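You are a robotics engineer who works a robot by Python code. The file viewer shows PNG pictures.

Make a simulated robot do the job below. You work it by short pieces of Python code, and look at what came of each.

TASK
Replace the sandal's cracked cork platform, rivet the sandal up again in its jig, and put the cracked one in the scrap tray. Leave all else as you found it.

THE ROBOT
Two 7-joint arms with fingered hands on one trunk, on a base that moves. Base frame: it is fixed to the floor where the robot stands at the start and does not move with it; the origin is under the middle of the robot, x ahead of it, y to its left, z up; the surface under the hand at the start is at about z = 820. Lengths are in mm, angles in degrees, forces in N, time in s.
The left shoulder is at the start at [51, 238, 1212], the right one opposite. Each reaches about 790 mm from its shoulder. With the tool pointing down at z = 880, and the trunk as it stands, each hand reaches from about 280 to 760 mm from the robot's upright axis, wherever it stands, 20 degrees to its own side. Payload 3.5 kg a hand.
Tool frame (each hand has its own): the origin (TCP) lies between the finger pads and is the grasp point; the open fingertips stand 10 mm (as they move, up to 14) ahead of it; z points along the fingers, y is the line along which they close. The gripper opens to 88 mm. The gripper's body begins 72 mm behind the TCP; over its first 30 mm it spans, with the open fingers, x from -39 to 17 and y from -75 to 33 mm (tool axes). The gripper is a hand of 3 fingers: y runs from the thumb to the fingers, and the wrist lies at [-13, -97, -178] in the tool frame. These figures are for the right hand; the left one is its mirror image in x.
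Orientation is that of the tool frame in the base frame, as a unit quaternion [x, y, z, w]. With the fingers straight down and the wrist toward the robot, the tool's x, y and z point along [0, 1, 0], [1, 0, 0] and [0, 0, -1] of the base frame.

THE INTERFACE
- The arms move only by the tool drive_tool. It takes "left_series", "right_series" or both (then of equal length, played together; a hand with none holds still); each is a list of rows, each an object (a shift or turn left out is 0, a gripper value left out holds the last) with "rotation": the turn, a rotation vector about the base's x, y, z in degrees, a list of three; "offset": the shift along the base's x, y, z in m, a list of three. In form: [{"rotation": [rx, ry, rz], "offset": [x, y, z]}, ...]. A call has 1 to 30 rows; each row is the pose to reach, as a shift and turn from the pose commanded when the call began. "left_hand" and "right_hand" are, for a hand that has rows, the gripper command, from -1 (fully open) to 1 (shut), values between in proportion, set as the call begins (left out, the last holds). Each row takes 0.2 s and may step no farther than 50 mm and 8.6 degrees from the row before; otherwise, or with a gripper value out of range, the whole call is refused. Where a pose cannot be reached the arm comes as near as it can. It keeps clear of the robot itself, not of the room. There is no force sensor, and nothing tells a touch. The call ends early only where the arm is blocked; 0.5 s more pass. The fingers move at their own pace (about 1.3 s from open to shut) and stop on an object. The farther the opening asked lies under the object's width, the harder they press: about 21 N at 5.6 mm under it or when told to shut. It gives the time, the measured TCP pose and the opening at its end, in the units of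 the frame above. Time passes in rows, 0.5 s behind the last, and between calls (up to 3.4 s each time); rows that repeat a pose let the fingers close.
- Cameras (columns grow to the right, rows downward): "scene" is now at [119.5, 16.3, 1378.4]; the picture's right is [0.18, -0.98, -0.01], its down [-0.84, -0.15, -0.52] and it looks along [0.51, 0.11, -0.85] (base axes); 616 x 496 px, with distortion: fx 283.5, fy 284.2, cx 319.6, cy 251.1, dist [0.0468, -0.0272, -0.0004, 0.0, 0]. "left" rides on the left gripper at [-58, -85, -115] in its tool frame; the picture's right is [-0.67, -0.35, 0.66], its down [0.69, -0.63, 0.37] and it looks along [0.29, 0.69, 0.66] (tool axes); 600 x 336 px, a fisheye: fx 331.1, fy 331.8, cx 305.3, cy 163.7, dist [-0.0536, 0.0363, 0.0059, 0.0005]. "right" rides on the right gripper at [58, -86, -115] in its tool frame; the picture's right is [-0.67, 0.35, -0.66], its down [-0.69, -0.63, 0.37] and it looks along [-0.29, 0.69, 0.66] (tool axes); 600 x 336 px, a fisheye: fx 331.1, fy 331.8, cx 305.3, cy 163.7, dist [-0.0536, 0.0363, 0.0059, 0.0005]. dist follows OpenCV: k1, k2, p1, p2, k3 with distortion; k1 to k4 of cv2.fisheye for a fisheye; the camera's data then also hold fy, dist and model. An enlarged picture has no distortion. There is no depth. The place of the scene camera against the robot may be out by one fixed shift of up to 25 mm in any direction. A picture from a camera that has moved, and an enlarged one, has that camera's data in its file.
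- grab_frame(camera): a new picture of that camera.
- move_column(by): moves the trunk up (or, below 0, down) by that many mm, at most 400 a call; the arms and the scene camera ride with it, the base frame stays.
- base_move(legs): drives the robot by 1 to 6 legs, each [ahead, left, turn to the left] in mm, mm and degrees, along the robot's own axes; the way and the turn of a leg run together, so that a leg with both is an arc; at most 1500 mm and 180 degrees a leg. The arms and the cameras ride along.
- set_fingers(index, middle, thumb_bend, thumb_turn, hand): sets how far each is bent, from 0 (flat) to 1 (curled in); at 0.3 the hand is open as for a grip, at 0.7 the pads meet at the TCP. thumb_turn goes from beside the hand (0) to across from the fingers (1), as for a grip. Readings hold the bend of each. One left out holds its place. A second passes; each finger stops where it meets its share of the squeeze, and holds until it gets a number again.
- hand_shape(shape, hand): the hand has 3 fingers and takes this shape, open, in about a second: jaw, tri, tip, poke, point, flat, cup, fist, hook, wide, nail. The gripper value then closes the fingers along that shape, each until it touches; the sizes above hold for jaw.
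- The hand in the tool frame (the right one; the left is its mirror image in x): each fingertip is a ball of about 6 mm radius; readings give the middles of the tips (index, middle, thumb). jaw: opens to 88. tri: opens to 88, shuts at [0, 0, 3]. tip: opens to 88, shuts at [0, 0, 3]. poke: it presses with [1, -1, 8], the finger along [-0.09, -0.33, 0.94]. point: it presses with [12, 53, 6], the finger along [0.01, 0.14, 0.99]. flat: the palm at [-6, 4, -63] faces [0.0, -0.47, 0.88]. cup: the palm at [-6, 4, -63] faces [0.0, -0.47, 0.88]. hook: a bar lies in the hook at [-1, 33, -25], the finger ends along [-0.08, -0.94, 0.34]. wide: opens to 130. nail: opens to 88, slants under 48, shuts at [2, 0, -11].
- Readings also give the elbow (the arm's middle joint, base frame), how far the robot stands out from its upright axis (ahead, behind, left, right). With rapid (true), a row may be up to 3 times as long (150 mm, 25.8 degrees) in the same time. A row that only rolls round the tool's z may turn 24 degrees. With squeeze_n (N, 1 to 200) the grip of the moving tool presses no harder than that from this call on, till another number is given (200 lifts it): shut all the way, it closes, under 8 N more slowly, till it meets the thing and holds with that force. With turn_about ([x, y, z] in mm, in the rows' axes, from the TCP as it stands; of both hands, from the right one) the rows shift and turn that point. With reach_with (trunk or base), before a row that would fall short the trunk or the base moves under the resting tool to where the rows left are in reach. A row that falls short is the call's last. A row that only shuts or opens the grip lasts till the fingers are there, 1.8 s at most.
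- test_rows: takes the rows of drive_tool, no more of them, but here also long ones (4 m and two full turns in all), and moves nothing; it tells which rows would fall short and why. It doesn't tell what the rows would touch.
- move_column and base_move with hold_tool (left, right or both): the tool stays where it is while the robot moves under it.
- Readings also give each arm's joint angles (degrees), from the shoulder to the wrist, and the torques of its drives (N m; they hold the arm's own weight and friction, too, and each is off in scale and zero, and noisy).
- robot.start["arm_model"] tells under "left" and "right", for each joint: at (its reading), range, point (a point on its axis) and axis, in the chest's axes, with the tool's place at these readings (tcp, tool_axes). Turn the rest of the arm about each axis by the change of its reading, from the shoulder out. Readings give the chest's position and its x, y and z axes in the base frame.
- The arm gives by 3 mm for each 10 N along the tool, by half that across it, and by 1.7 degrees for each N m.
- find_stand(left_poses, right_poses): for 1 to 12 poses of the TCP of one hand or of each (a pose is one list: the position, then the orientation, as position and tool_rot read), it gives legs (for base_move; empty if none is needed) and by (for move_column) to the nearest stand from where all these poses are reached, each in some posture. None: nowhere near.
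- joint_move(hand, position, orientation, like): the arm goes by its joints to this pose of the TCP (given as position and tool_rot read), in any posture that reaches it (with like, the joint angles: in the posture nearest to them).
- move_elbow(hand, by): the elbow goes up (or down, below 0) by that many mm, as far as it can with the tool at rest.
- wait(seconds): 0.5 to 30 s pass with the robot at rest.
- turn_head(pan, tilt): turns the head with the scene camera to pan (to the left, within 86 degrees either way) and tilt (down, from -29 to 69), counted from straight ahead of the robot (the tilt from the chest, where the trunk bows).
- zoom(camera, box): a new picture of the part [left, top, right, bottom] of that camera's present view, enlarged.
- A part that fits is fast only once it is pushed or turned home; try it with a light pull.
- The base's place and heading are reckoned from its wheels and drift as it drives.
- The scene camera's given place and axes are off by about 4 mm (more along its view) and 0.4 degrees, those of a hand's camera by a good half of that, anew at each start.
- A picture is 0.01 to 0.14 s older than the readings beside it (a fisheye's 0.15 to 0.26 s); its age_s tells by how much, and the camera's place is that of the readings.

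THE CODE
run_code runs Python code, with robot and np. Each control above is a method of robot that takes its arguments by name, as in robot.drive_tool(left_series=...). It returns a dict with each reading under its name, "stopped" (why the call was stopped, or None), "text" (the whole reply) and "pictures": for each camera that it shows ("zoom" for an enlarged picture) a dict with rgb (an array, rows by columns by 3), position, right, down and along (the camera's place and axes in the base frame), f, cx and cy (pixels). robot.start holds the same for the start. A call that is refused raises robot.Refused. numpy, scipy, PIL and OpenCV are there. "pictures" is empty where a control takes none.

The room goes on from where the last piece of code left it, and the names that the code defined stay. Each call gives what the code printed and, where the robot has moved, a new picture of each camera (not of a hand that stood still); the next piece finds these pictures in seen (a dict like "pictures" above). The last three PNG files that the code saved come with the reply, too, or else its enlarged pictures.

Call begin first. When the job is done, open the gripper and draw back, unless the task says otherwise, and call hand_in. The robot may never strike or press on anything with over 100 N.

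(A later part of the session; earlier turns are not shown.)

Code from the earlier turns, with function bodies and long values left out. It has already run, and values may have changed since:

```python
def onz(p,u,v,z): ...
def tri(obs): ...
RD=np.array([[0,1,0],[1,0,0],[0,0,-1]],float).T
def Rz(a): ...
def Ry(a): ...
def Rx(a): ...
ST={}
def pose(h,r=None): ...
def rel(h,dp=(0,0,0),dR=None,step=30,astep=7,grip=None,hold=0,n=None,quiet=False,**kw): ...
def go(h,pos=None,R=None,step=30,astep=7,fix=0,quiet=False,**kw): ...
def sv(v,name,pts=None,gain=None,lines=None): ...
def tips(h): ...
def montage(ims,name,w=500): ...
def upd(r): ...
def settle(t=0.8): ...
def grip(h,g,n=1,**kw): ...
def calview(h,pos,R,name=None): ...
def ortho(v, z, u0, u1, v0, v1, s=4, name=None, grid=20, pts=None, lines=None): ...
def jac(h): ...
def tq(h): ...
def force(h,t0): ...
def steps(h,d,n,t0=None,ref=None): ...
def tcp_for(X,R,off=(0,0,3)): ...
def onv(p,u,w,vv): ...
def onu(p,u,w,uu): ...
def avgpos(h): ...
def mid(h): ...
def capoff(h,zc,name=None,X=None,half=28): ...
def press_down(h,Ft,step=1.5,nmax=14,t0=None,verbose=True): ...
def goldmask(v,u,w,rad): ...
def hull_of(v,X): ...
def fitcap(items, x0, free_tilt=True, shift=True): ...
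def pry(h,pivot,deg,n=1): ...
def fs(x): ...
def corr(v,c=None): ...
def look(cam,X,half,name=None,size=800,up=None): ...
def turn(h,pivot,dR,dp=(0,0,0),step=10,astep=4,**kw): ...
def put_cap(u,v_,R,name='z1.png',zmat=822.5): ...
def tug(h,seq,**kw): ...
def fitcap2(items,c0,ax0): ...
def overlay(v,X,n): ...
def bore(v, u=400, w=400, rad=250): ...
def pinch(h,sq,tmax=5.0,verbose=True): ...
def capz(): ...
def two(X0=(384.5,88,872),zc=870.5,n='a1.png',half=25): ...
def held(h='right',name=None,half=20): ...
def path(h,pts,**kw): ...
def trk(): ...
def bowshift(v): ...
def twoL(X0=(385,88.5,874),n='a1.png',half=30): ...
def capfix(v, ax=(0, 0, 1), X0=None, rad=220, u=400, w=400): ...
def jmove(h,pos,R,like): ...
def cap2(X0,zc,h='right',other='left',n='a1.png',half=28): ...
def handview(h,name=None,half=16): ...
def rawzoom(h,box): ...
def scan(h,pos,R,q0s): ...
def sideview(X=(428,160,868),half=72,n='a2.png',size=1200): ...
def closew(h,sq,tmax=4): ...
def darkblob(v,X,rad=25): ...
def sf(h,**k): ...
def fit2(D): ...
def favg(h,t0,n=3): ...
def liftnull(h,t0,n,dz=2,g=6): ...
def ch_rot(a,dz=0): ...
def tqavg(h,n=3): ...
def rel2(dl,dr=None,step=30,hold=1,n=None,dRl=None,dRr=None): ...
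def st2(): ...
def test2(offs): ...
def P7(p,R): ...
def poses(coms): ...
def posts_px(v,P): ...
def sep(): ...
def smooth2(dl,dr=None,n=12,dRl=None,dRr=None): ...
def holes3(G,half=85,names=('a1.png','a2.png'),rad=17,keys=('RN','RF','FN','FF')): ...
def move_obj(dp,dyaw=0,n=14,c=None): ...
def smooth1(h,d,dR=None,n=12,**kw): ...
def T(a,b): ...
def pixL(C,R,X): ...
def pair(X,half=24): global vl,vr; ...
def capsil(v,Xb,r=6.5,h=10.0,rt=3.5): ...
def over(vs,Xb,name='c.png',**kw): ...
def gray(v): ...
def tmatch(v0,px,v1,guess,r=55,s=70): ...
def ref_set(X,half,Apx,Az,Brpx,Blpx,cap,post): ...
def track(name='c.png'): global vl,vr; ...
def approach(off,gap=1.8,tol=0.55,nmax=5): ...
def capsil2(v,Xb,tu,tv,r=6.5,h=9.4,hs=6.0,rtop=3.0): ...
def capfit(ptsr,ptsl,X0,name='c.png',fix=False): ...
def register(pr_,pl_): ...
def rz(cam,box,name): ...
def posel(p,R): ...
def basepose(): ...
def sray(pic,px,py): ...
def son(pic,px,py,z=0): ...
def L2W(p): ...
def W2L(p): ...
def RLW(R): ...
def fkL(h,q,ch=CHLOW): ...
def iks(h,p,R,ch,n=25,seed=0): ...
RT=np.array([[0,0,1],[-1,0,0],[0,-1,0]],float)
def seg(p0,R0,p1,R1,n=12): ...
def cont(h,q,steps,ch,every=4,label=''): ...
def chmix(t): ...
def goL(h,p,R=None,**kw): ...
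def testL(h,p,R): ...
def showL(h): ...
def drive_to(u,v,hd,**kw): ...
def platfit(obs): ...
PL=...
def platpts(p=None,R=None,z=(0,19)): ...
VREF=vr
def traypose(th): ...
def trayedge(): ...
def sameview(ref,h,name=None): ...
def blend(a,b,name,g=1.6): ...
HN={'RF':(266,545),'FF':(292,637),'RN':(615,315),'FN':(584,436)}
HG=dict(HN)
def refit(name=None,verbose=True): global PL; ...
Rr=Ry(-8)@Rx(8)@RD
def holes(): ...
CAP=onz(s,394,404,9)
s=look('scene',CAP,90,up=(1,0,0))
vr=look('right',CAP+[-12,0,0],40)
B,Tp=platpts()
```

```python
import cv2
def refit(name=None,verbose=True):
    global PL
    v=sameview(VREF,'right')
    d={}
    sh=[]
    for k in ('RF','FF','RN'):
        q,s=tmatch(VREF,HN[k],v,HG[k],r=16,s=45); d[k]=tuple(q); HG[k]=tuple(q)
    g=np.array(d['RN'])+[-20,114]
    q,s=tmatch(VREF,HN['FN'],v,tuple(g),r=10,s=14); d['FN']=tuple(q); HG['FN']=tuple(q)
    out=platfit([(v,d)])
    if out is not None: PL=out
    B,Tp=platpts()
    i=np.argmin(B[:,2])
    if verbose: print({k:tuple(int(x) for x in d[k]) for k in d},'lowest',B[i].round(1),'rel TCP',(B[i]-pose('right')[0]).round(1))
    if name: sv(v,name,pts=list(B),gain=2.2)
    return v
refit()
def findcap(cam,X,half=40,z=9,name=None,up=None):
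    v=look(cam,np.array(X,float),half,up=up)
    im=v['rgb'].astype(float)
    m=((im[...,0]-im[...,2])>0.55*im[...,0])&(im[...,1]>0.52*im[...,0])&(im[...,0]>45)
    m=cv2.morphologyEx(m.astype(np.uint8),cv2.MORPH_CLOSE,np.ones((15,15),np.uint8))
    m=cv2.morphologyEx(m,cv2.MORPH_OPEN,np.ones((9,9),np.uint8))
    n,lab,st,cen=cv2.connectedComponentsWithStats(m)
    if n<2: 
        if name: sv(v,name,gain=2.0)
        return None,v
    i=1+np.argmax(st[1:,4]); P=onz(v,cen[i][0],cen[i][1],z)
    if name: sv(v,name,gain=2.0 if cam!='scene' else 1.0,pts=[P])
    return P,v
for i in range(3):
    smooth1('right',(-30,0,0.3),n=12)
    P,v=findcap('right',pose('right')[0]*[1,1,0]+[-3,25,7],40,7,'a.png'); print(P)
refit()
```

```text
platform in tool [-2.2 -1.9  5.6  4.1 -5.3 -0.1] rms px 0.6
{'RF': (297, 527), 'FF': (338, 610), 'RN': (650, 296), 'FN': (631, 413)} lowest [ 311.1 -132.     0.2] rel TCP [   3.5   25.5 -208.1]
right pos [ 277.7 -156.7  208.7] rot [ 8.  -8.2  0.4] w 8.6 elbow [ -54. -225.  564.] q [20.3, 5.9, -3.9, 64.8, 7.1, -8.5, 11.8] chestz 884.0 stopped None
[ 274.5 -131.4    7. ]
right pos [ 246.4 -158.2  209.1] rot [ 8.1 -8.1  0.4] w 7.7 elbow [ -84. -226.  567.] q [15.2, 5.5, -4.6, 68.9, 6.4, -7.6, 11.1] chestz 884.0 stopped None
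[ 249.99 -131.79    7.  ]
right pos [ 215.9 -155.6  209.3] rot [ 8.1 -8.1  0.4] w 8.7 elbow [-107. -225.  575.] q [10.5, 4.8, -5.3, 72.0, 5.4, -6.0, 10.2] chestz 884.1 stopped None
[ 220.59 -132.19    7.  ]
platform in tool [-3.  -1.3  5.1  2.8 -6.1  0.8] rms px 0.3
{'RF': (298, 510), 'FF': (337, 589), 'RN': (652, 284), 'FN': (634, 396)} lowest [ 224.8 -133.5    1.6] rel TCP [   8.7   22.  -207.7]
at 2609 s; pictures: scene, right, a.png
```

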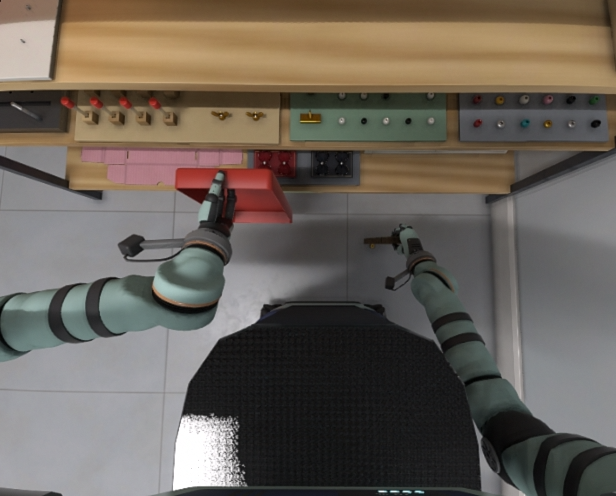

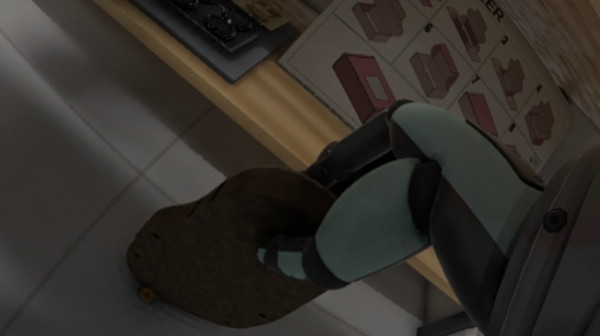

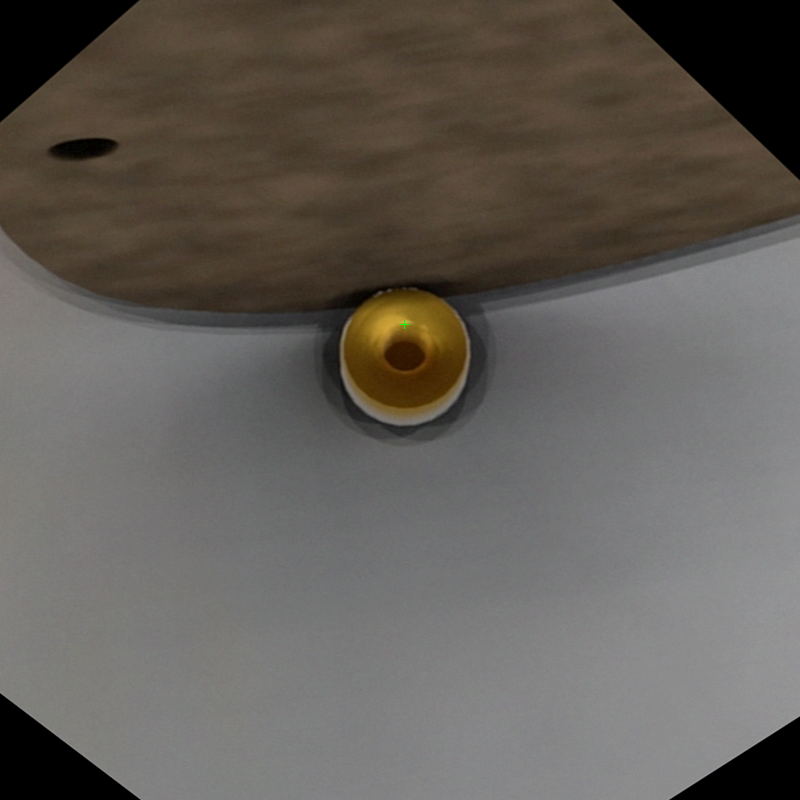

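```python
smooth1('right',(10,0,2),n=5)
rel('right',(0,0,50),step=10)
s=look('scene',np.array([218,-132,9.]),50,'b.png',up=(1,0,0))
goL('right',(430,-190,280),Rr,step=12)
print(ST['stands out'])
drive_to(-282,-130,0)
print(basepose(), ST['stands out'])
s=look('scene',np.array([218,-132,9.]),60,'a.png',up=(1,0,0))
```

```text
right pos [ 226.9 -156.6  209.8] rot [ 8.1 -8.1  0.4] w 8.7 elbow [-101. -224.  574.] q [11.9, 5.0, -5.0, 71.6, 5.9, -7.1, 10.6] chestz 884.1 stopped None
right pos [ 226.4 -157.4  263.3] rot [ 8.1 -8.1  0.4] w 8.7 elbow [-131. -227.  579.] q [5.7, 5.1, -5.4, 88.1, 8.9, -19.2, 13.1] chestz 884.1 stopped None
right pos [ 234.8 -152.8  280.1] rot [ 8.1 -8.1  0.4] w 8.6 elbow [-138. -224.  581.] q [5.4, 4.5, -5.1, 92.2, 9.8, -23.7, 14.0] chestz 884.1 stopped None
[484.0, 256.0, 516.0, 312.0]
base None [-277.6 -127.7    0.4]
[-277.6  -127.73    0.4 ] [484.0, 252.0, 516.0, 311.0]
at 2616 s; pictures: scene, right, left, b.png, a.png
```

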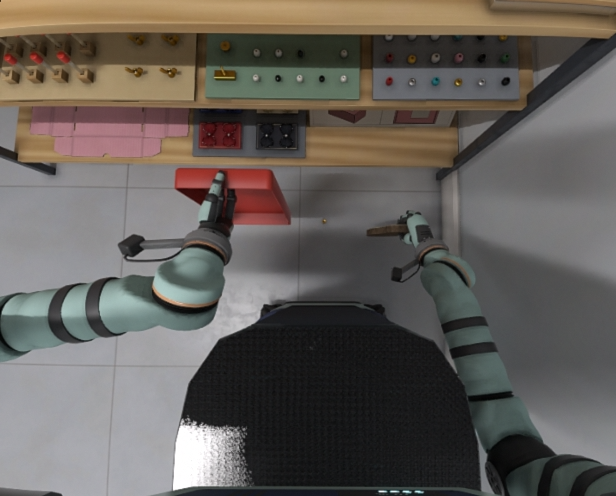

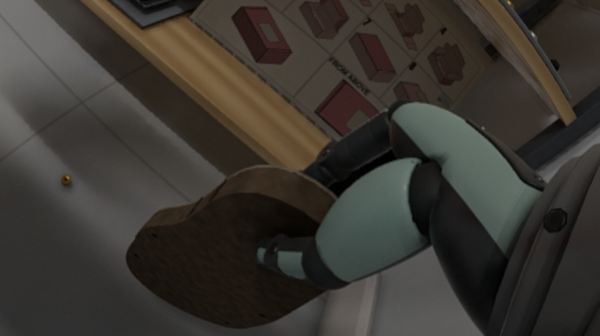

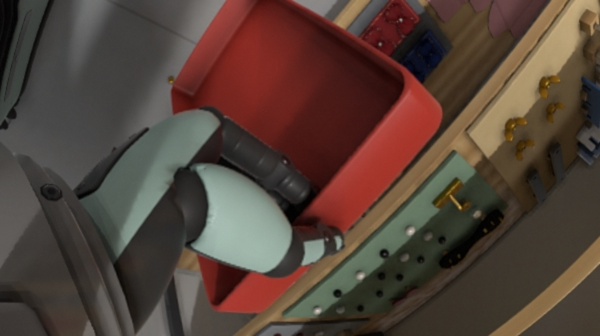

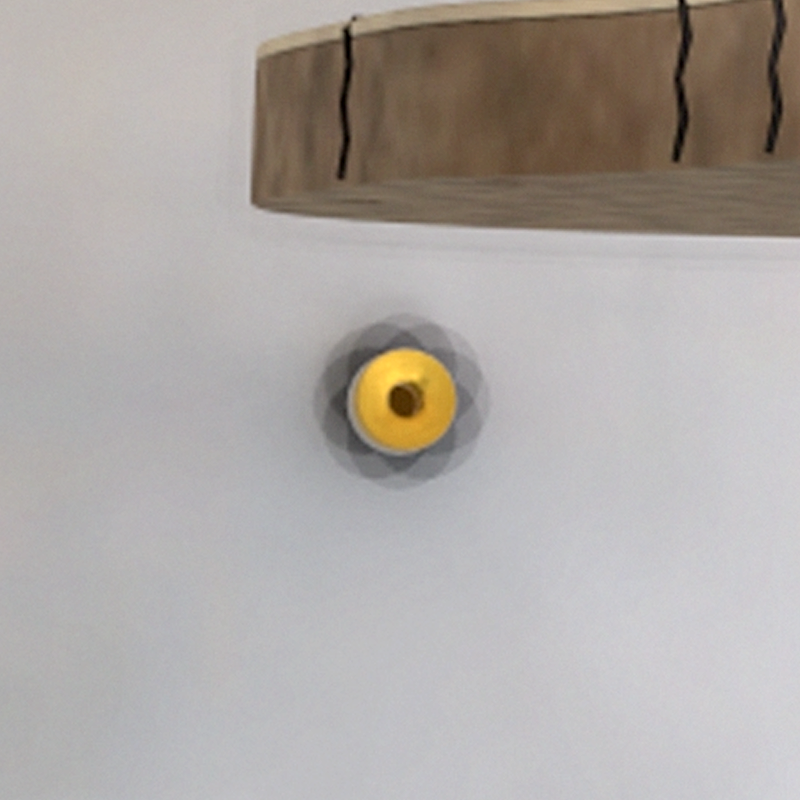

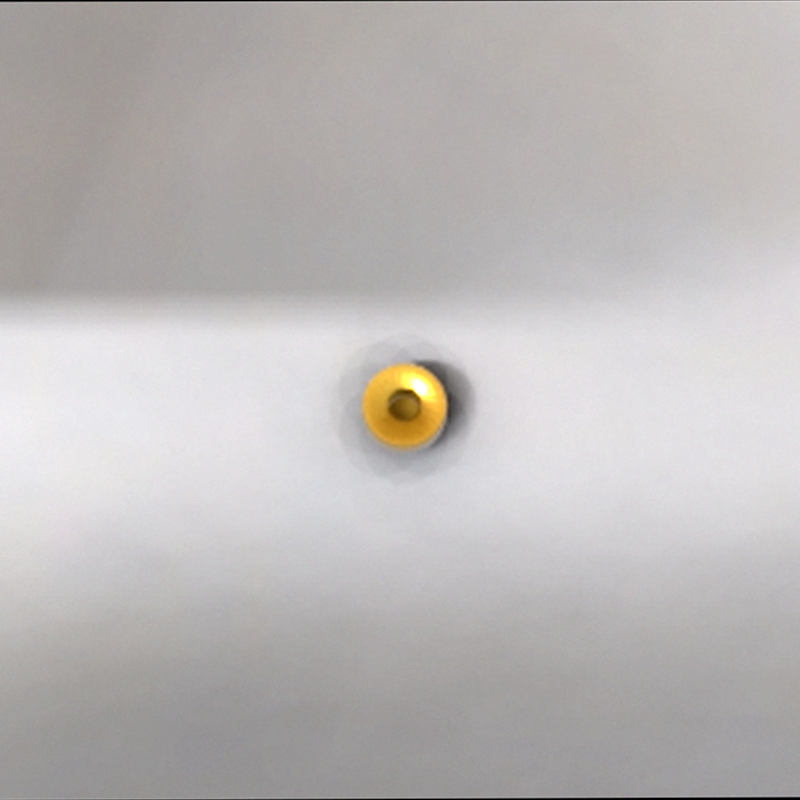

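```python
CAP=onz(s,404,405,9); print(CAP, W2L(CAP))
RTy=Rz(-10)@RT
ex=Rz(-10)@np.array([1.,0,0]); ey=Rz(-10)@np.array([0,1.,0])
tgt=CAP*[1,1,0]+ex*(25+20)+ey*45
print(tgt, W2L(tgt))
go('left',tgt+[0,30,430],RTy,step=12,astep=3)
go('left',tgt+[0,0,312],RTy,step=8)
showL('left')
upd(robot.wait(seconds=2))
C=CAP*[1,1,0]+ex*25+ey*45+[0,0,20]
vr=look('right',C,110); sv(vr,'a.png',gain=2)
vl=look('left',C,110); sv(vl,'b.png',gain=1.5)
s=look('scene',C,110,'c.png',up=(1,0,0))
```

```text
[ 217.17 -132.62    9.  ] [494.51  -8.64   9.  ]
[269.3  -96.12   0.  ] [546.9  27.5   0. ]
left pos [267.9 -67.4 430.9] rot [-122.    10.7  122. ] w 0.3 elbow [ 13. 219. 605.] q [49.3, 32.9, -68.1, 101.3, -5.1, -77.0, -73.7] chestz 885.0 stopped None
left pos [269.7 -93.8 311.6] rot [-122.    10.7  122. ] w 0.3 elbow [ 13. 138. 581.] q [51.5, 17.5, -74.6, 65.0, -23.6, -59.7, -59.4] chestz 884.5 stopped None
left L pos [547.3  29.9 311.6] z [ 0.98 -0.18 -0.  ] y [ 0. -0. -1.] w 0.3 q [ 52.  18. -75.  65. -24. -60. -59.] elb [292. 263. 581.] chest 884
at 2626 s; pictures: scene, left, a.png, b.png, c.png
```

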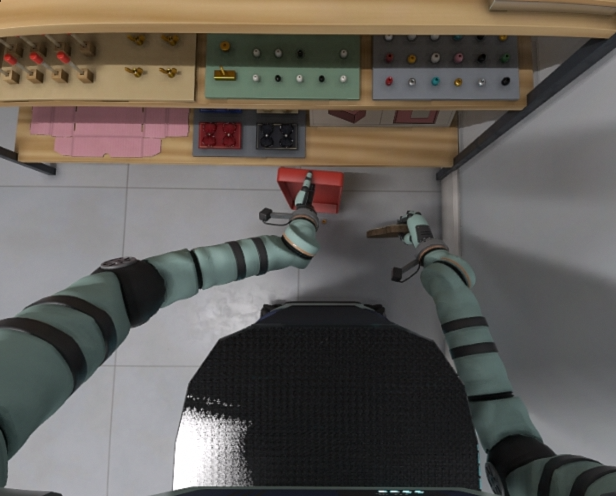

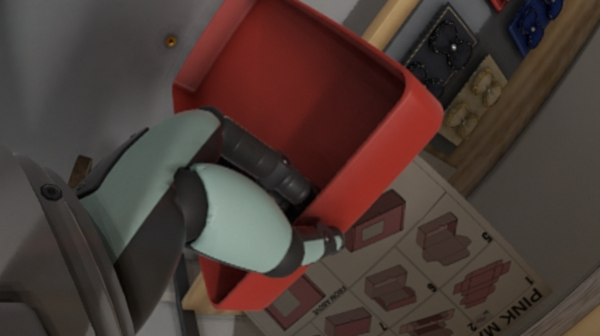

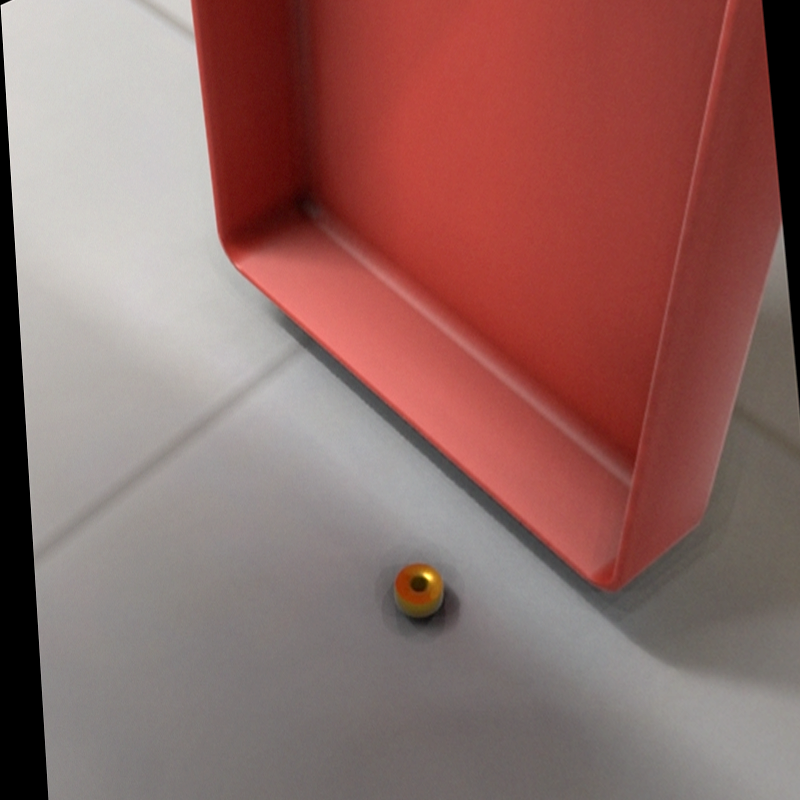

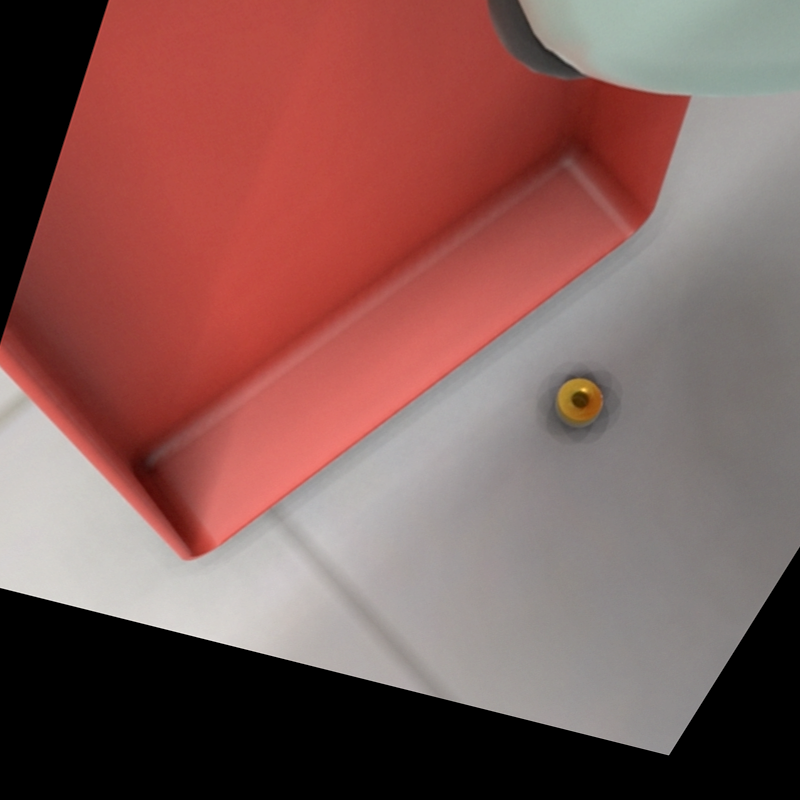

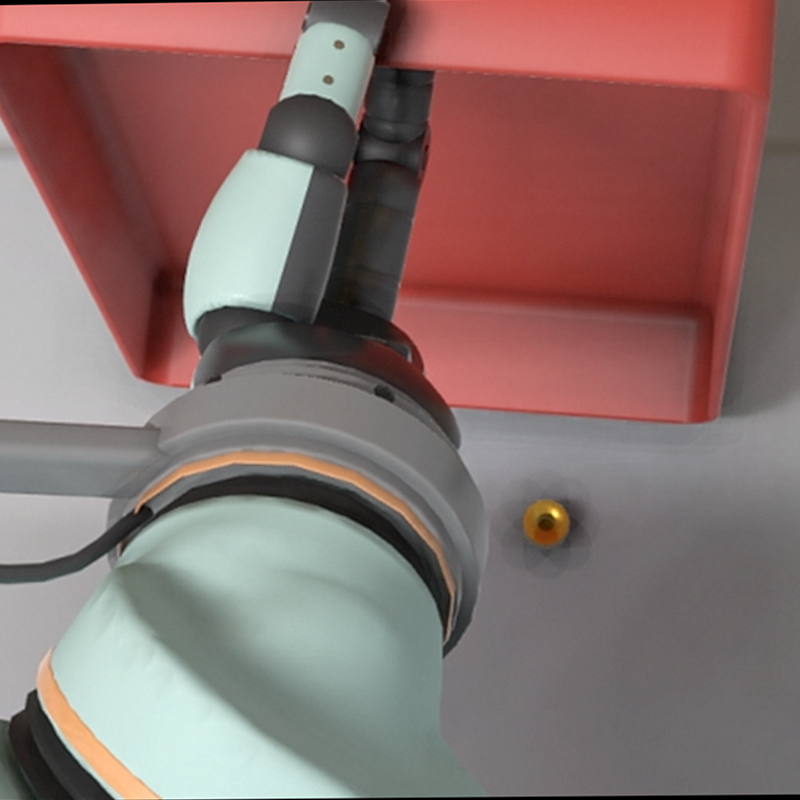

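```python
smooth1('left',(-4,3,-16),n=8)
upd(robot.wait(seconds=1))
t0=tq('left')
for i in range(10):
    rel('left',(0,0,-2),step=2,quiet=True,hold=1)
    F=force('left',t0); print(pose('left')[0].round(1),np.round(F,1))
    if F[2]>2.5: break
vr=look('right',C*[1,1,0],110); sv(vr,'a.png',gain=2)
vl=look('left',C*[1,1,0],110); sv(vl,'b.png',gain=1.5)
```

```text
left pos [265.7 -92.5 295.3] rot [-121.9   10.8  122.1] w 0.3 elbow [  9. 126. 581.] q [51.4, 15.4, -75.6, 59.4, -27.1, -57.3, -55.9] chestz 884.5 stopped None
[266.9 -92.1 293.5] [-0.2  0.4 -0.1]
[265.7 -91.7 290.6] [ 0.1 -0.3 -0.5]
[267.9 -92.2 289.1] [-0.6  0.4  0.9]
[265.9 -92.6 286.9] [-1.8  0.9  4.7]
at 2632 s; pictures: scene, left, a.png, b.png
```

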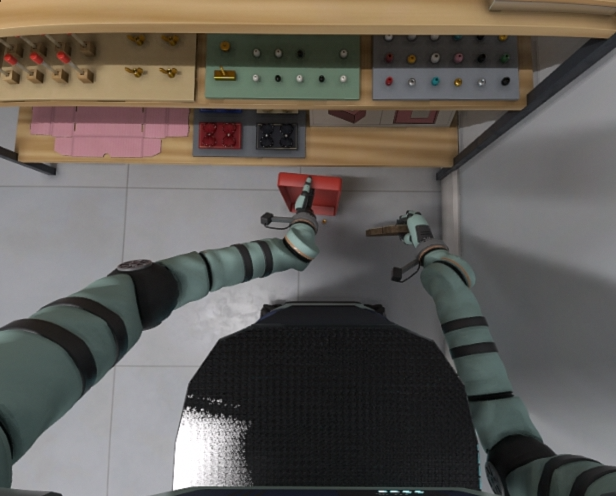

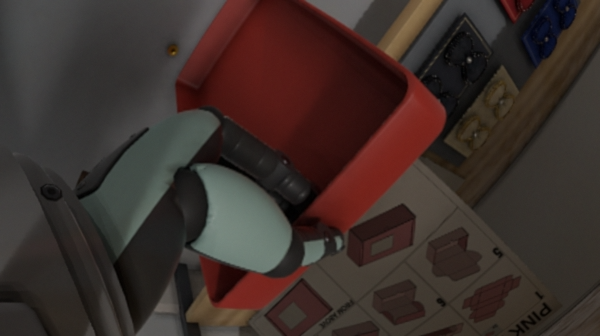

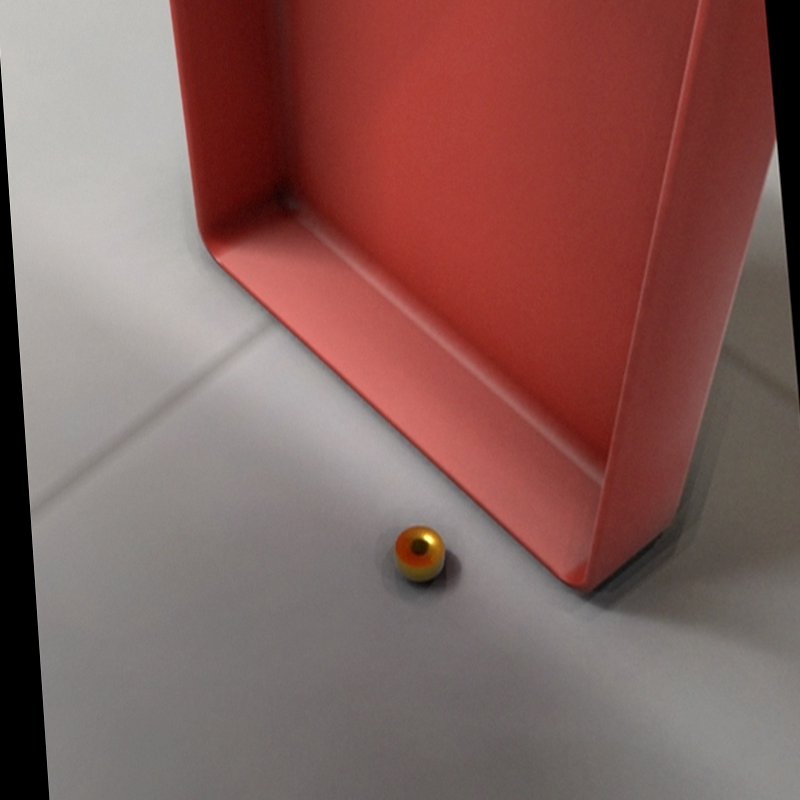

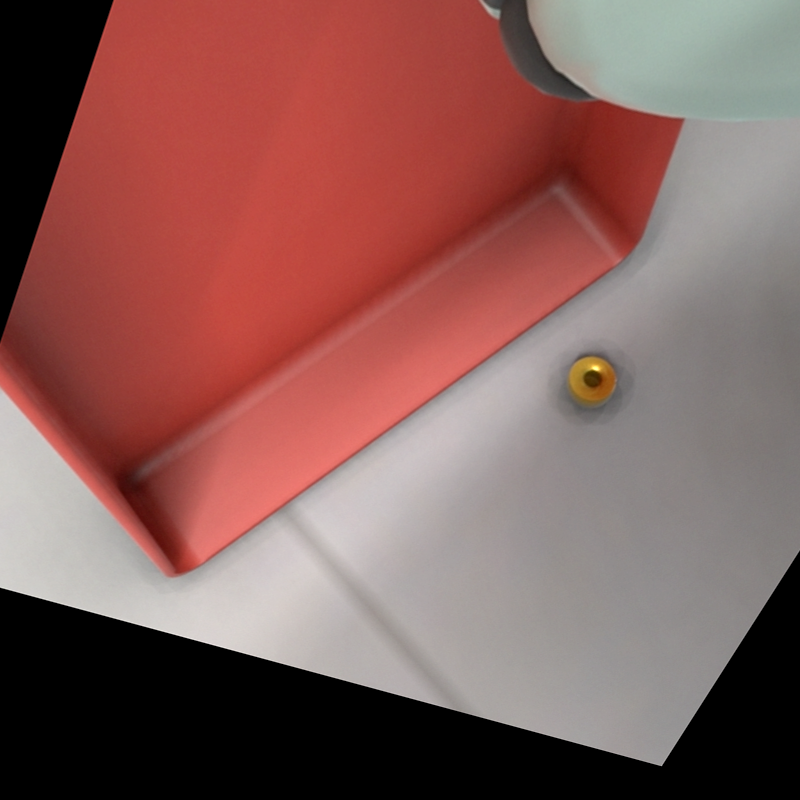

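```python
def TT(a,b):
    return tri([(vr,a[0],a[1]),(vl,b[0],b[1])])
try:
    print(TT((419,547),(592,379)))
except Exception as e:
    print('err',e); TT=lambda a,b: tri([(vr,a),(vl,b)]); print(TT((419,547),(592,379)))
print('lip L',TT((218,260),(192,568))); print('lip R',TT((568,582),(622,262)))
print('back L',TT((290,205),(135,480))); 
for z in (0,3):
    print(z,onz(vr,300,337,z),onz(vr,520,540,z),onz(vl,300,497,z),onz(vl,570,302,z))
v2=look('right',CAP*[1,1,0]+[18,-10,0],35); sv(v2,'a.png',gain=2.2)
```

```text
(array([ 215.99, -132.56,    9.8 ]), array([1.15, 1.15]))
lip L (array([250.51, -20.15,  -0.04]), array([0.9, 0.9]))
lip R (array([ 236.32, -164.77,    4.49]), array([0.81, 0.81]))
back L (array([277.39, -23.64,   5.  ]), array([1.3, 1.3]))
0 [246.09 -57.43   0.  ] [ 238.6  -146.13    0.  ] [246.96 -54.38   0.  ] [ 239.09 -147.57    0.  ]
3 [244.58 -59.16   3.  ] [ 237.15 -147.17    3.  ] [246.26 -54.06   3.  ] [ 238.46 -146.5     3.  ]
at 2632 s; pictures: a.png
```

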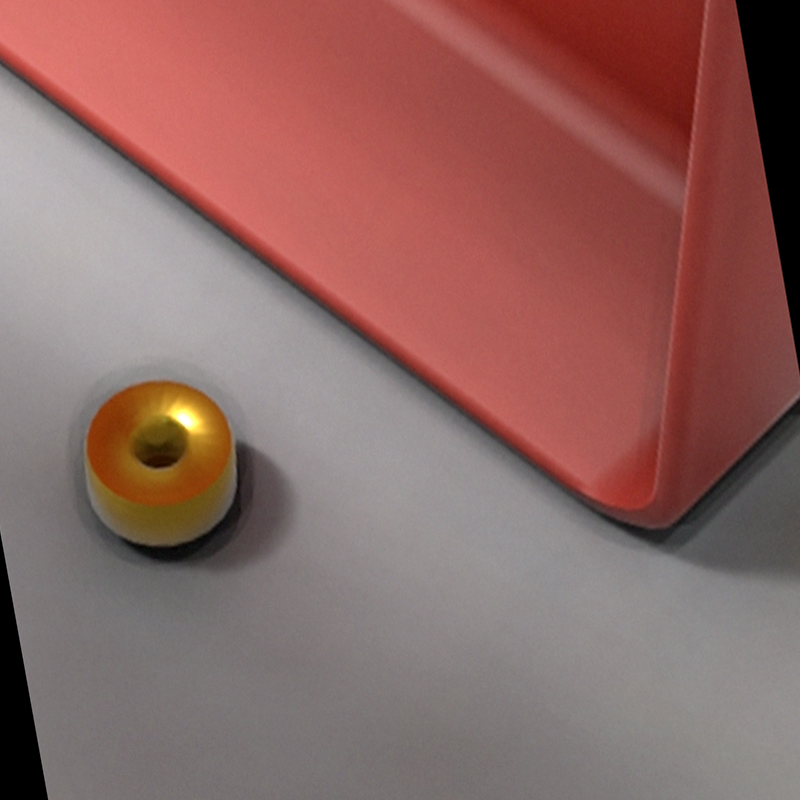

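```python
smooth1('left',(-12,-2,-0.5),n=8)
print(np.round(force('left',t0),1))
v2=look('right',CAP*[1,1,0]+[18,-10,0],35); sv(v2,'a.png',gain=2.2)
v3=look('right',np.array([250,-25,0.]),35); sv(v3,'b.png',gain=2.2)
```

```text
left pos [254.1 -93.7 287. ] rot [-122.    10.7  122. ] w 0.3 elbow [  8. 125. 582.] q [51.1, 14.4, -77.8, 57.5, -27.9, -58.3, -52.8] chestz 884.6 stopped None
[0.5 2.  5.3]
at 2635 s; pictures: scene, left, a.png, b.png
```

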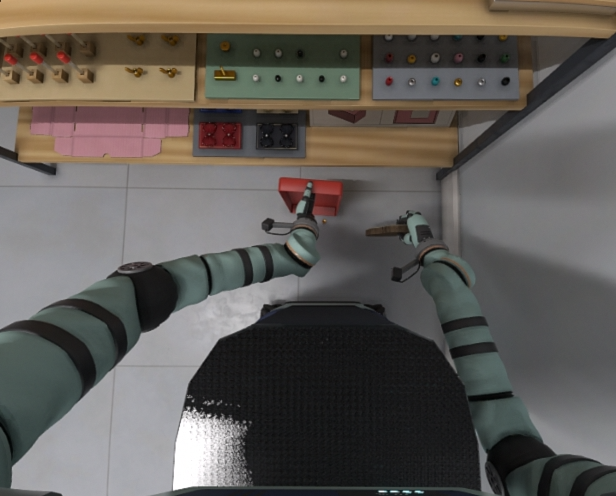

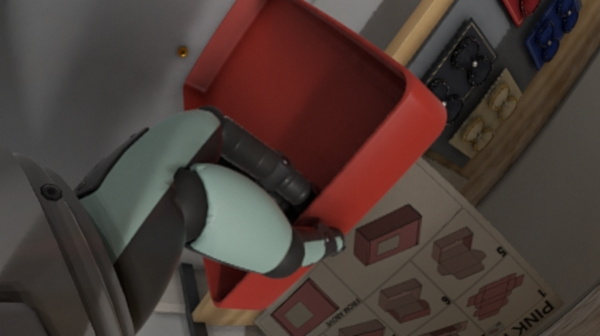

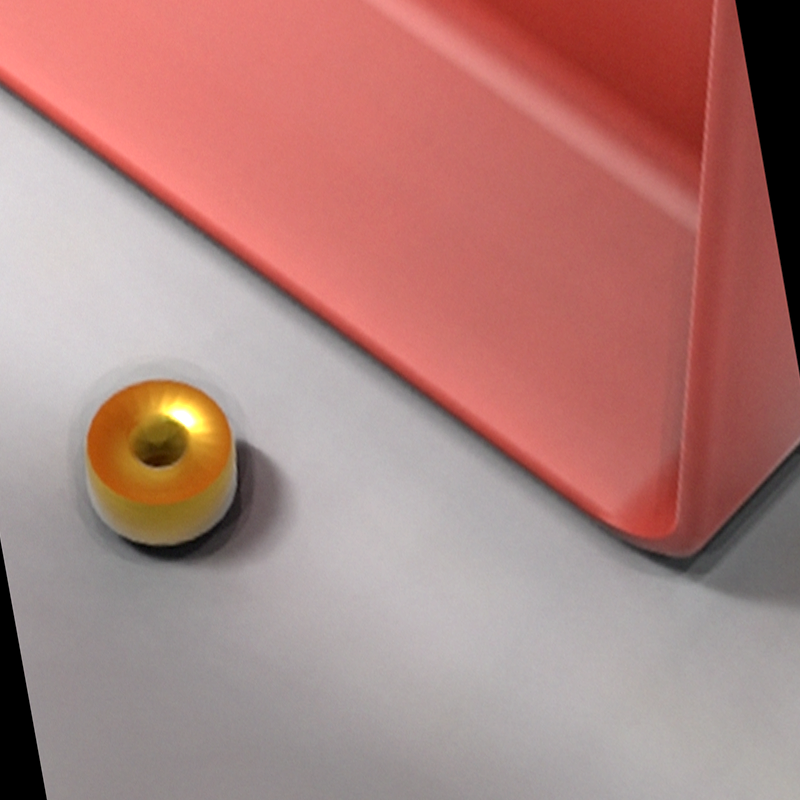

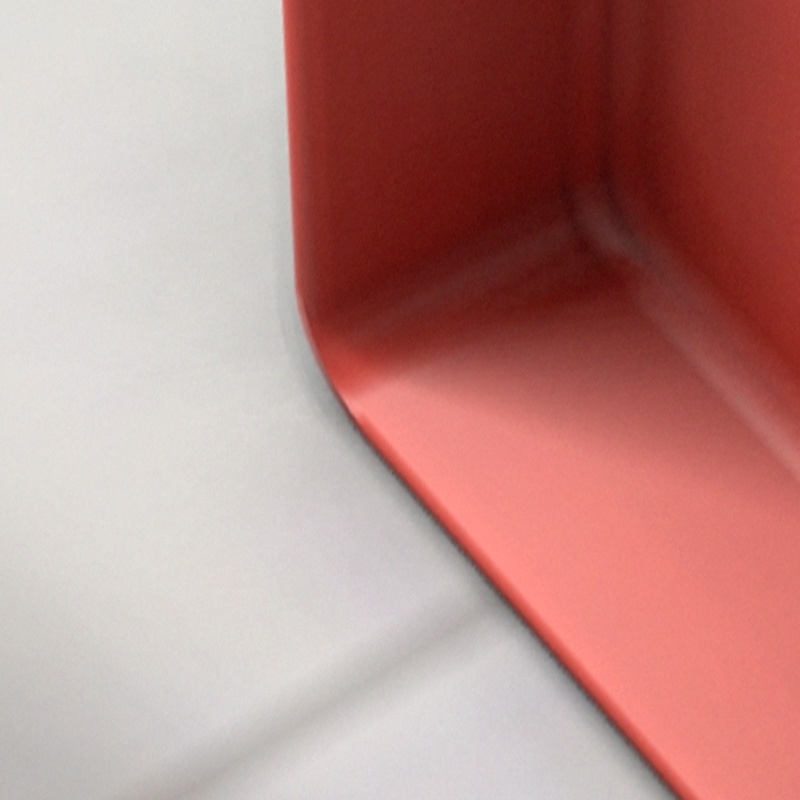

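```python
def spheres(p,R,h):
    m=1 if h=='right' else -1
    S=[((0,0,0),14),((0,20,-30),18),((0,-25,-30),20),((-8*m,15,-70),25),((-8*m,-35,-70),28),((-11*m,-25,-100),35),((-12*m,-50,-120),42),((-13*m,-75,-150),40),((-13*m,-97,-178),45),((58*m,-86,-115),22),((25*m,-70,-118),12),((45*m,-90,-135),15)]
    return [(p+R@np.array(c,float),r) for c,r in S]
def clear(pr,Rr_,pl=None,Rl=None):
    if pl is None: pl,Rl=pose('left')
    A=spheres(pr,Rr_,'right');Bs=spheres(pl,Rl,'left')
    return min((np.linalg.norm(a-b)-ra-rb,i,j) for i,(a,ra) in enumerate(A) for j,(b,rb) in enumerate(Bs))
refit()
for al in (14,18,22,26):
  for lean in (4,10):
    Rs=Rz(-4)@Ry(-lean)@Rx(al)@RD
    B,Tp=platpts(np.zeros(3),Rs)
    i=np.argmin(Tp[:,2]); lo=Tp[i]; zlow=min(B[:,2].min(),Tp[:,2].min())
    for du in (-45,0):
        pr=np.array([238+du-lo[0],-135-lo[1],1.5-zlow])
        print(al,lean,du,pr.round(),np.round(clear(pr,Rs),0),end=' | ')
    print(Tp[np.argsort(Tp[:,2])[:4]].round().tolist())
```

```text
platform in tool [-0.7 -2.5  7.7  3.2 -5.3  0.7] rms px 0.2
{'RF': (288, 530), 'FF': (328, 610), 'RN': (641, 306), 'FN': (622, 418)} lowest [ 157.3 -292.7   70.2] rel TCP [   6.    26.6 -210. ]
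14 4 -45 [ 179. -183.  207.] [15.  9.  6.] | 14 4 0 [ 224. -183.  207.] [-0.  9.  6.] | [[14.0, 48.0, -206.0], [12.0, 31.0, -204.0], [14.0, 60.0, -202.0], [11.0, 14.0, -199.0]]
14 10 -45 [ 158. -181.  207.] [32.  9.  7.] | 14 10 0 [ 203. -181.  207.] [9. 9. 6.] | [[35.0, 46.0, -203.0], [34.0, 30.0, -202.0], [35.0, 59.0, -200.0], [32.0, 13.0, -196.0]]
18 4 -45 [ 179. -197.  204.] [36.  9.  6.] | 18 4 0 [ 224. -197.  204.] [23.  9.  6.] | [[14.0, 62.0, -202.0], [13.0, 46.0, -201.0], [12.0, 28.0, -197.0], [15.0, 74.0, -197.0]]
18 10 -45 [ 158. -195.  203.] [51.  9.  7.] | 18 10 0 [ 203. -195.  203.] [30.  9.  6.] | [[35.0, 60.0, -200.0], [34.0, 44.0, -199.0], [33.0, 27.0, -195.0], [36.0, 73.0, -195.0]]
22 4 -45 [ 179. -194.  200.] [42.  9.  6.] | 22 4 0 [ 224. -194.  200.] [30.  9.  6.] | [[14.0, 59.0, -198.0], [15.0, 76.0, -197.0], [13.0, 42.0, -195.0], [16.0, 88.0, -191.0]]
22 10 -45 [ 158. -193.  199.] [57.  9.  7.] | 22 10 0 [ 203. -193.  199.] [37.  9.  6.] | [[35.0, 58.0, -196.0], [35.0, 74.0, -195.0], [33.0, 40.0, -193.0], [36.0, 86.0, -189.0]]
26 4 -45 [ 178. -208.  195.] [63.  9.  6.] | 26 4 0 [ 223. -208.  195.] [53.  9.  6.] | [[15.0, 73.0, -193.0], [14.0, 55.0, -191.0], [16.0, 89.0, -191.0], [12.0, 37.0, -185.0]]
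26 10 -45 [ 158. -207.  195.] [78.  9.  7.] | 26 10 0 [ 203. -207.  195.] [59.  9.  6.] | [[35.0, 72.0, -191.0], [33.0, 54.0, -189.0], [35.0, 88.0, -189.0], [32.0, 36.0, -183.0]]
at 2635 s; pictures: 3734_zoom.png
```

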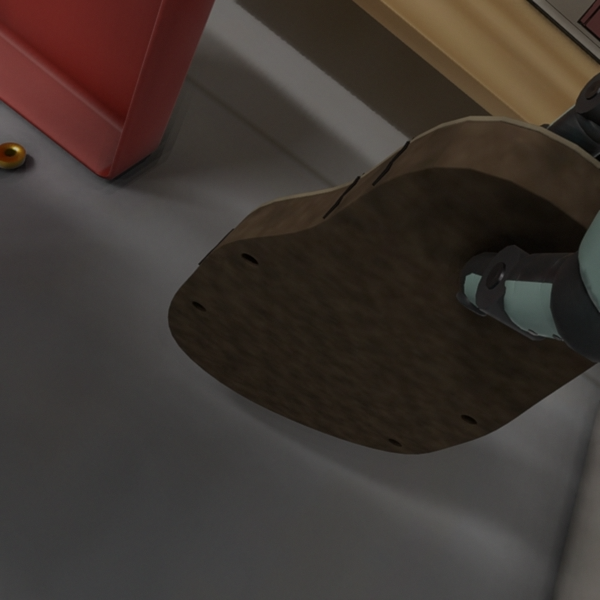

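```python
Rs=Rz(-4)@Ry(-10)@Rx(20)@RD
go('right',np.array([150,-260,240.]),Rs,step=12,astep=3)
go('right',np.array([158,-196,215.]),Rs,step=8)
refit()
B,Tp=platpts(); print(Tp[np.argsort(Tp[:,2])[:4]].round(1).tolist(), B[:,2].min())
vl=look('left',CAP+[-5,0,0],55); sv(vl,'b.png',gain=1.6,pts=list(Tp))
s=look('scene',CAP+[-30,-30,100],120,'c.png',up=(1,0,0))
```

```text
right pos [ 150.9 -259.9  239.1] rot [ 19.5 -10.7  -2.3] w 9.3 elbow [-192. -383.  572.] q [10.9, 4.0, -10.5, 75.7, 12.1, -5.2, 13.9] chestz 884.6 stopped None
right pos [ 156.4 -196.1  215. ] rot [ 19.6 -10.8  -2.2] w 9.3 elbow [-116. -406.  563.] q [25.2, 13.1, -40.9, 63.0, -68.1, -26.7, 131.3] chestz 884.6 stopped None
platform in tool [-3.5 -2.3  1.8  3.8 -9.  -1.6] rms px 2.1
{'RF': (333, 510), 'FF': (373, 588), 'RN': (676, 261), 'FN': (668, 372)} lowest [ 169.5 -144.8   15.7] rel TCP [  13.3   51.4 -199.2]
[[188.4, -145.3, 18.0], [187.9, -161.7, 18.9], [188.2, -132.8, 22.3], [186.8, -179.0, 23.8]] 15.726787003266878
at 2641 s; pictures: scene, right, left, b.png, c.png
```

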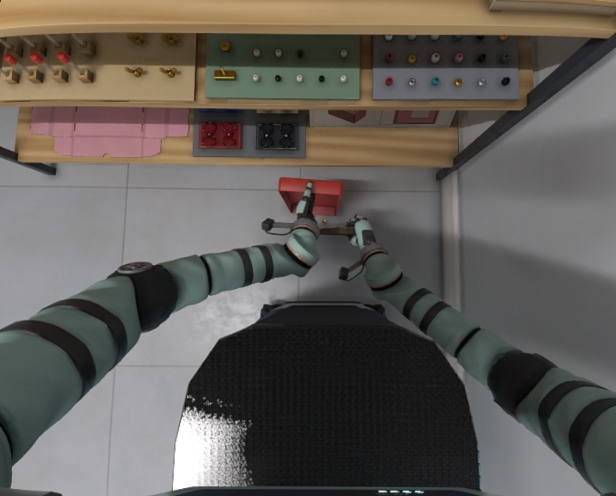

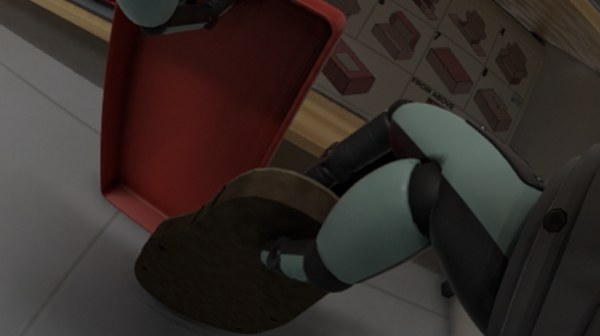

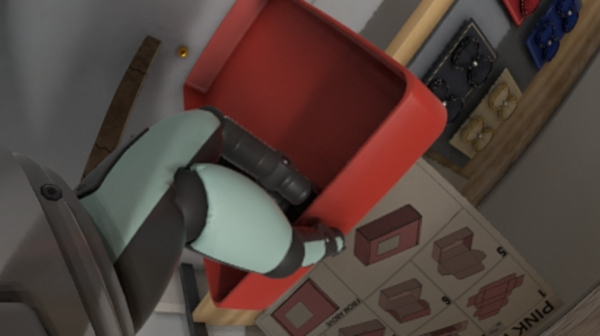

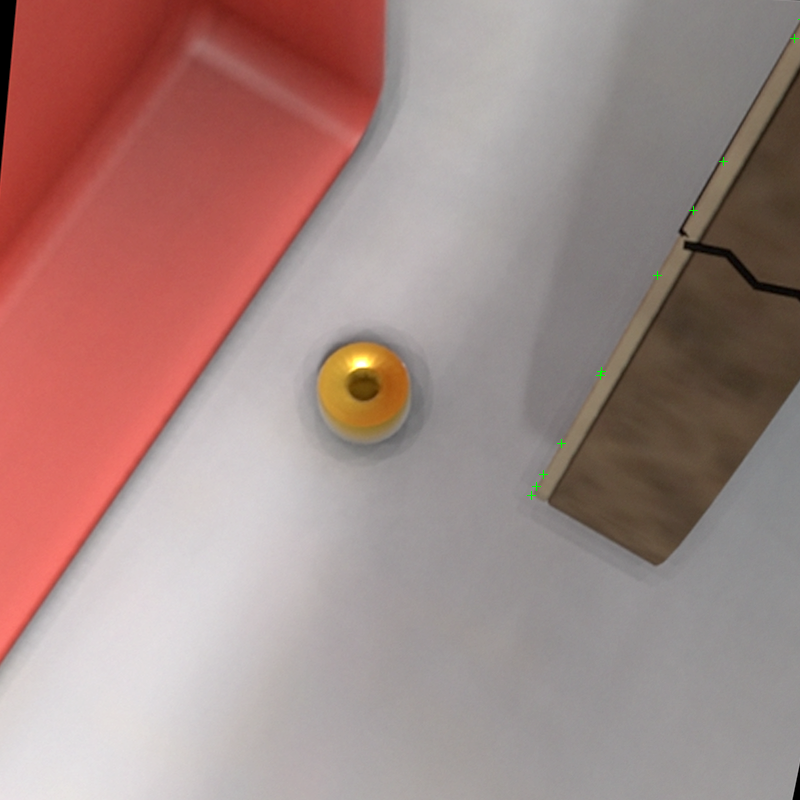

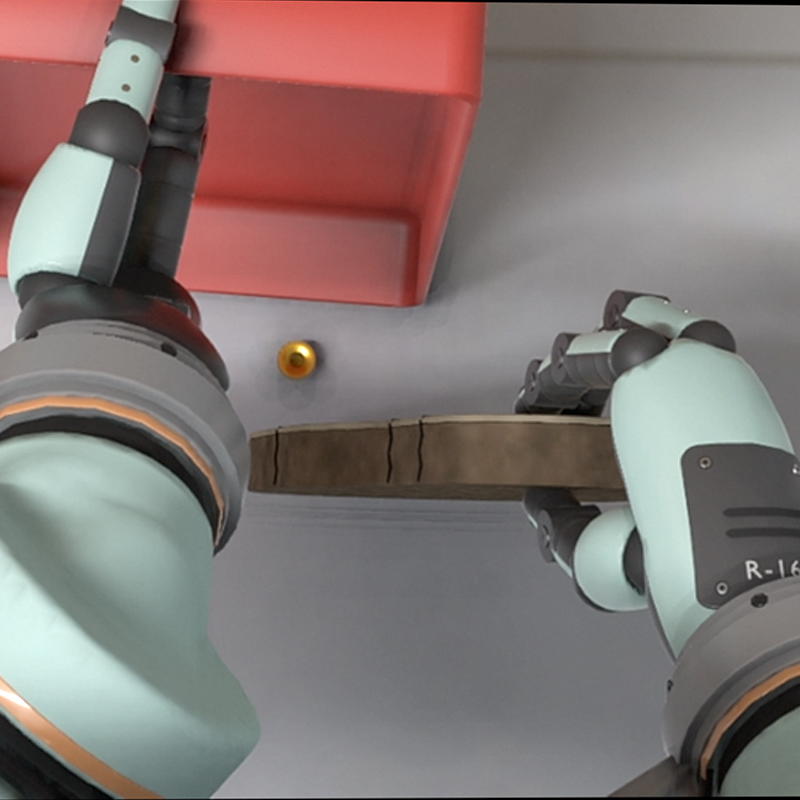

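```python
print(clear(np.array([205,-182,205.]),Rs))
go('right',np.array([165,-182,206.]),Rs,step=5)
refit()
B,Tp=platpts(); print(Tp[np.argsort(Tp[:,2])[:4]].round(1).tolist(), B[:,2].min())
t1=tq('right')
for i in range(6):
    rel('right',(0,0,-1.5),step=1.5,quiet=True,hold=1)
    F=force('right',t1); print(pose('right')[0].round(1),np.round(F,1))
    if F[2]>1.3: break
refit()
B,Tp=platpts(); print(Tp[np.argsort(Tp[:,2])[:4]].round(1).tolist(), B[:,2].min())
vl=look('left',CAP+[0,0,0],45); sv(vl,'b.png',gain=1.6,pts=list(Tp))
```

```text
(np.float64(20.679747475882976), 9, 6)
right pos [ 166.1 -182.1  206.7] rot [ 19.6 -10.8  -2.2] w 9.5 elbow [ -99. -390.  561.] q [28.9, 10.0, -41.6, 55.9, -73.3, -27.1, 137.7] chestz 884.6 stopped None
platform in tool [-3.5 -2.3  7.2  3.5 -9.8  0.6] rms px 0.3
{'RF': (330, 510), 'FF': (377, 583), 'RN': (678, 274), 'FN': (667, 384)} lowest [ 181.6 -131.5    2.1] rel TCP [  15.3   50.9 -204.8]
[[200.4, -132.7, 4.3], [199.3, -149.0, 5.3], [200.8, -120.1, 8.5], [197.6, -166.2, 10.4]] 2.1247039080143963
[ 166.4 -181.   205.1] [-0.8 -0.5  1.1]
[ 165.5 -181.6  203.7] [-0.3 -0.4  0.2]
[ 165.5 -182.2  201.4] [-1.4 -1.3  5.3]
platform in tool [-4.8 -0.6  4.8  3.6 -9.4  0.8] rms px 0.2
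{'RF': (328, 496), 'FF': (374, 570), 'RN': (679, 261), 'FN': (667, 372)} lowest [ 182.3 -132.5   -1. ] rel TCP [  16.6   50.  -202.4]
[[201.2, -133.8, 1.2], [200.0, -150.1, 2.1], [201.5, -121.2, 5.4], [198.2, -167.3, 7.1]] -0.9644988464718551
at 2645 s; pictures: scene, right, b.png
```

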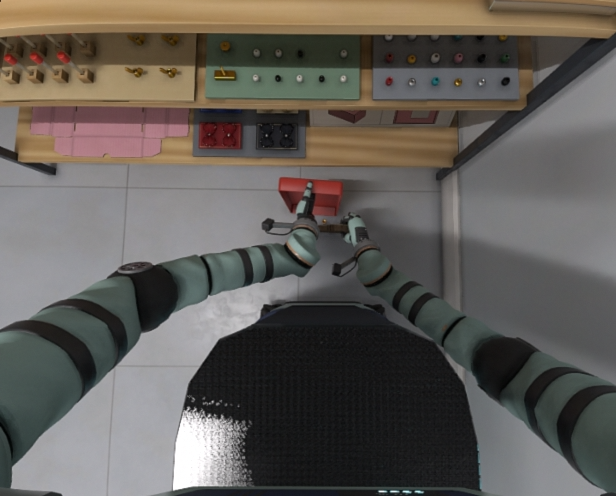

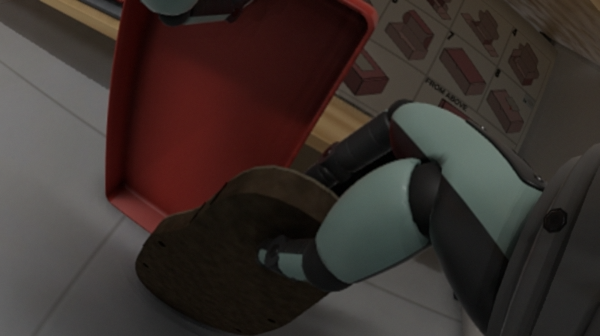

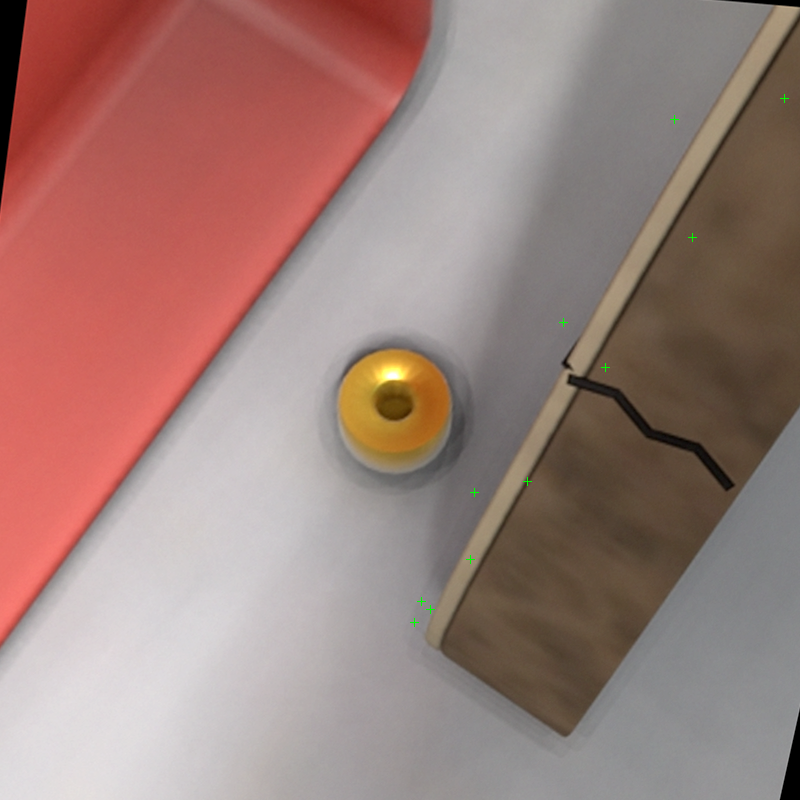

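```python
smooth1('right',(0,0,3.2),n=3)
smooth1('right',(24,-2,0),n=14)
refit()
B,Tp=platpts(); print(Tp[np.argsort(Tp[:,2])[:4]].round(1).tolist(), B[:,2].min())
vl=look('left',CAP+[15,0,0],35); sv(vl,'b.png',gain=1.6)
s=look('scene',CAP+[15,0,0],60,'c.png',up=(1,0,0))
```

```text
right pos [ 167.1 -182.6  204.7] rot [ 19.7 -10.7  -2.2] w 9.6 elbow [-100. -382.  563.] q [28.9, 9.9, -41.6, 55.6, -73.7, -27.0, 138.2] chestz 884.5 stopped None
right pos [ 190.4 -184.7  206.2] rot [ 19.7 -10.7  -2.2] w 9.7 elbow [ -79. -382.  560.] q [32.3, 9.7, -40.6, 52.7, -72.8, -25.2, 137.6] chestz 884.6 stopped None
platform in tool [ -2.4  -2.4   6.2   3.7 -10.    0.2] rms px 0.3
{'RF': (328, 514), 'FF': (375, 587), 'RN': (675, 274), 'FN': (665, 385)} lowest [ 204.7 -133.9    2.5] rel TCP [  14.3   50.8 -203.7]
[[223.6, -135.0, 4.6], [222.5, -151.3, 5.7], [223.8, -122.4, 8.7], [220.9, -168.5, 10.9]] 2.480598011216074
at 2650 s; pictures: scene, right, b.png, c.png
```

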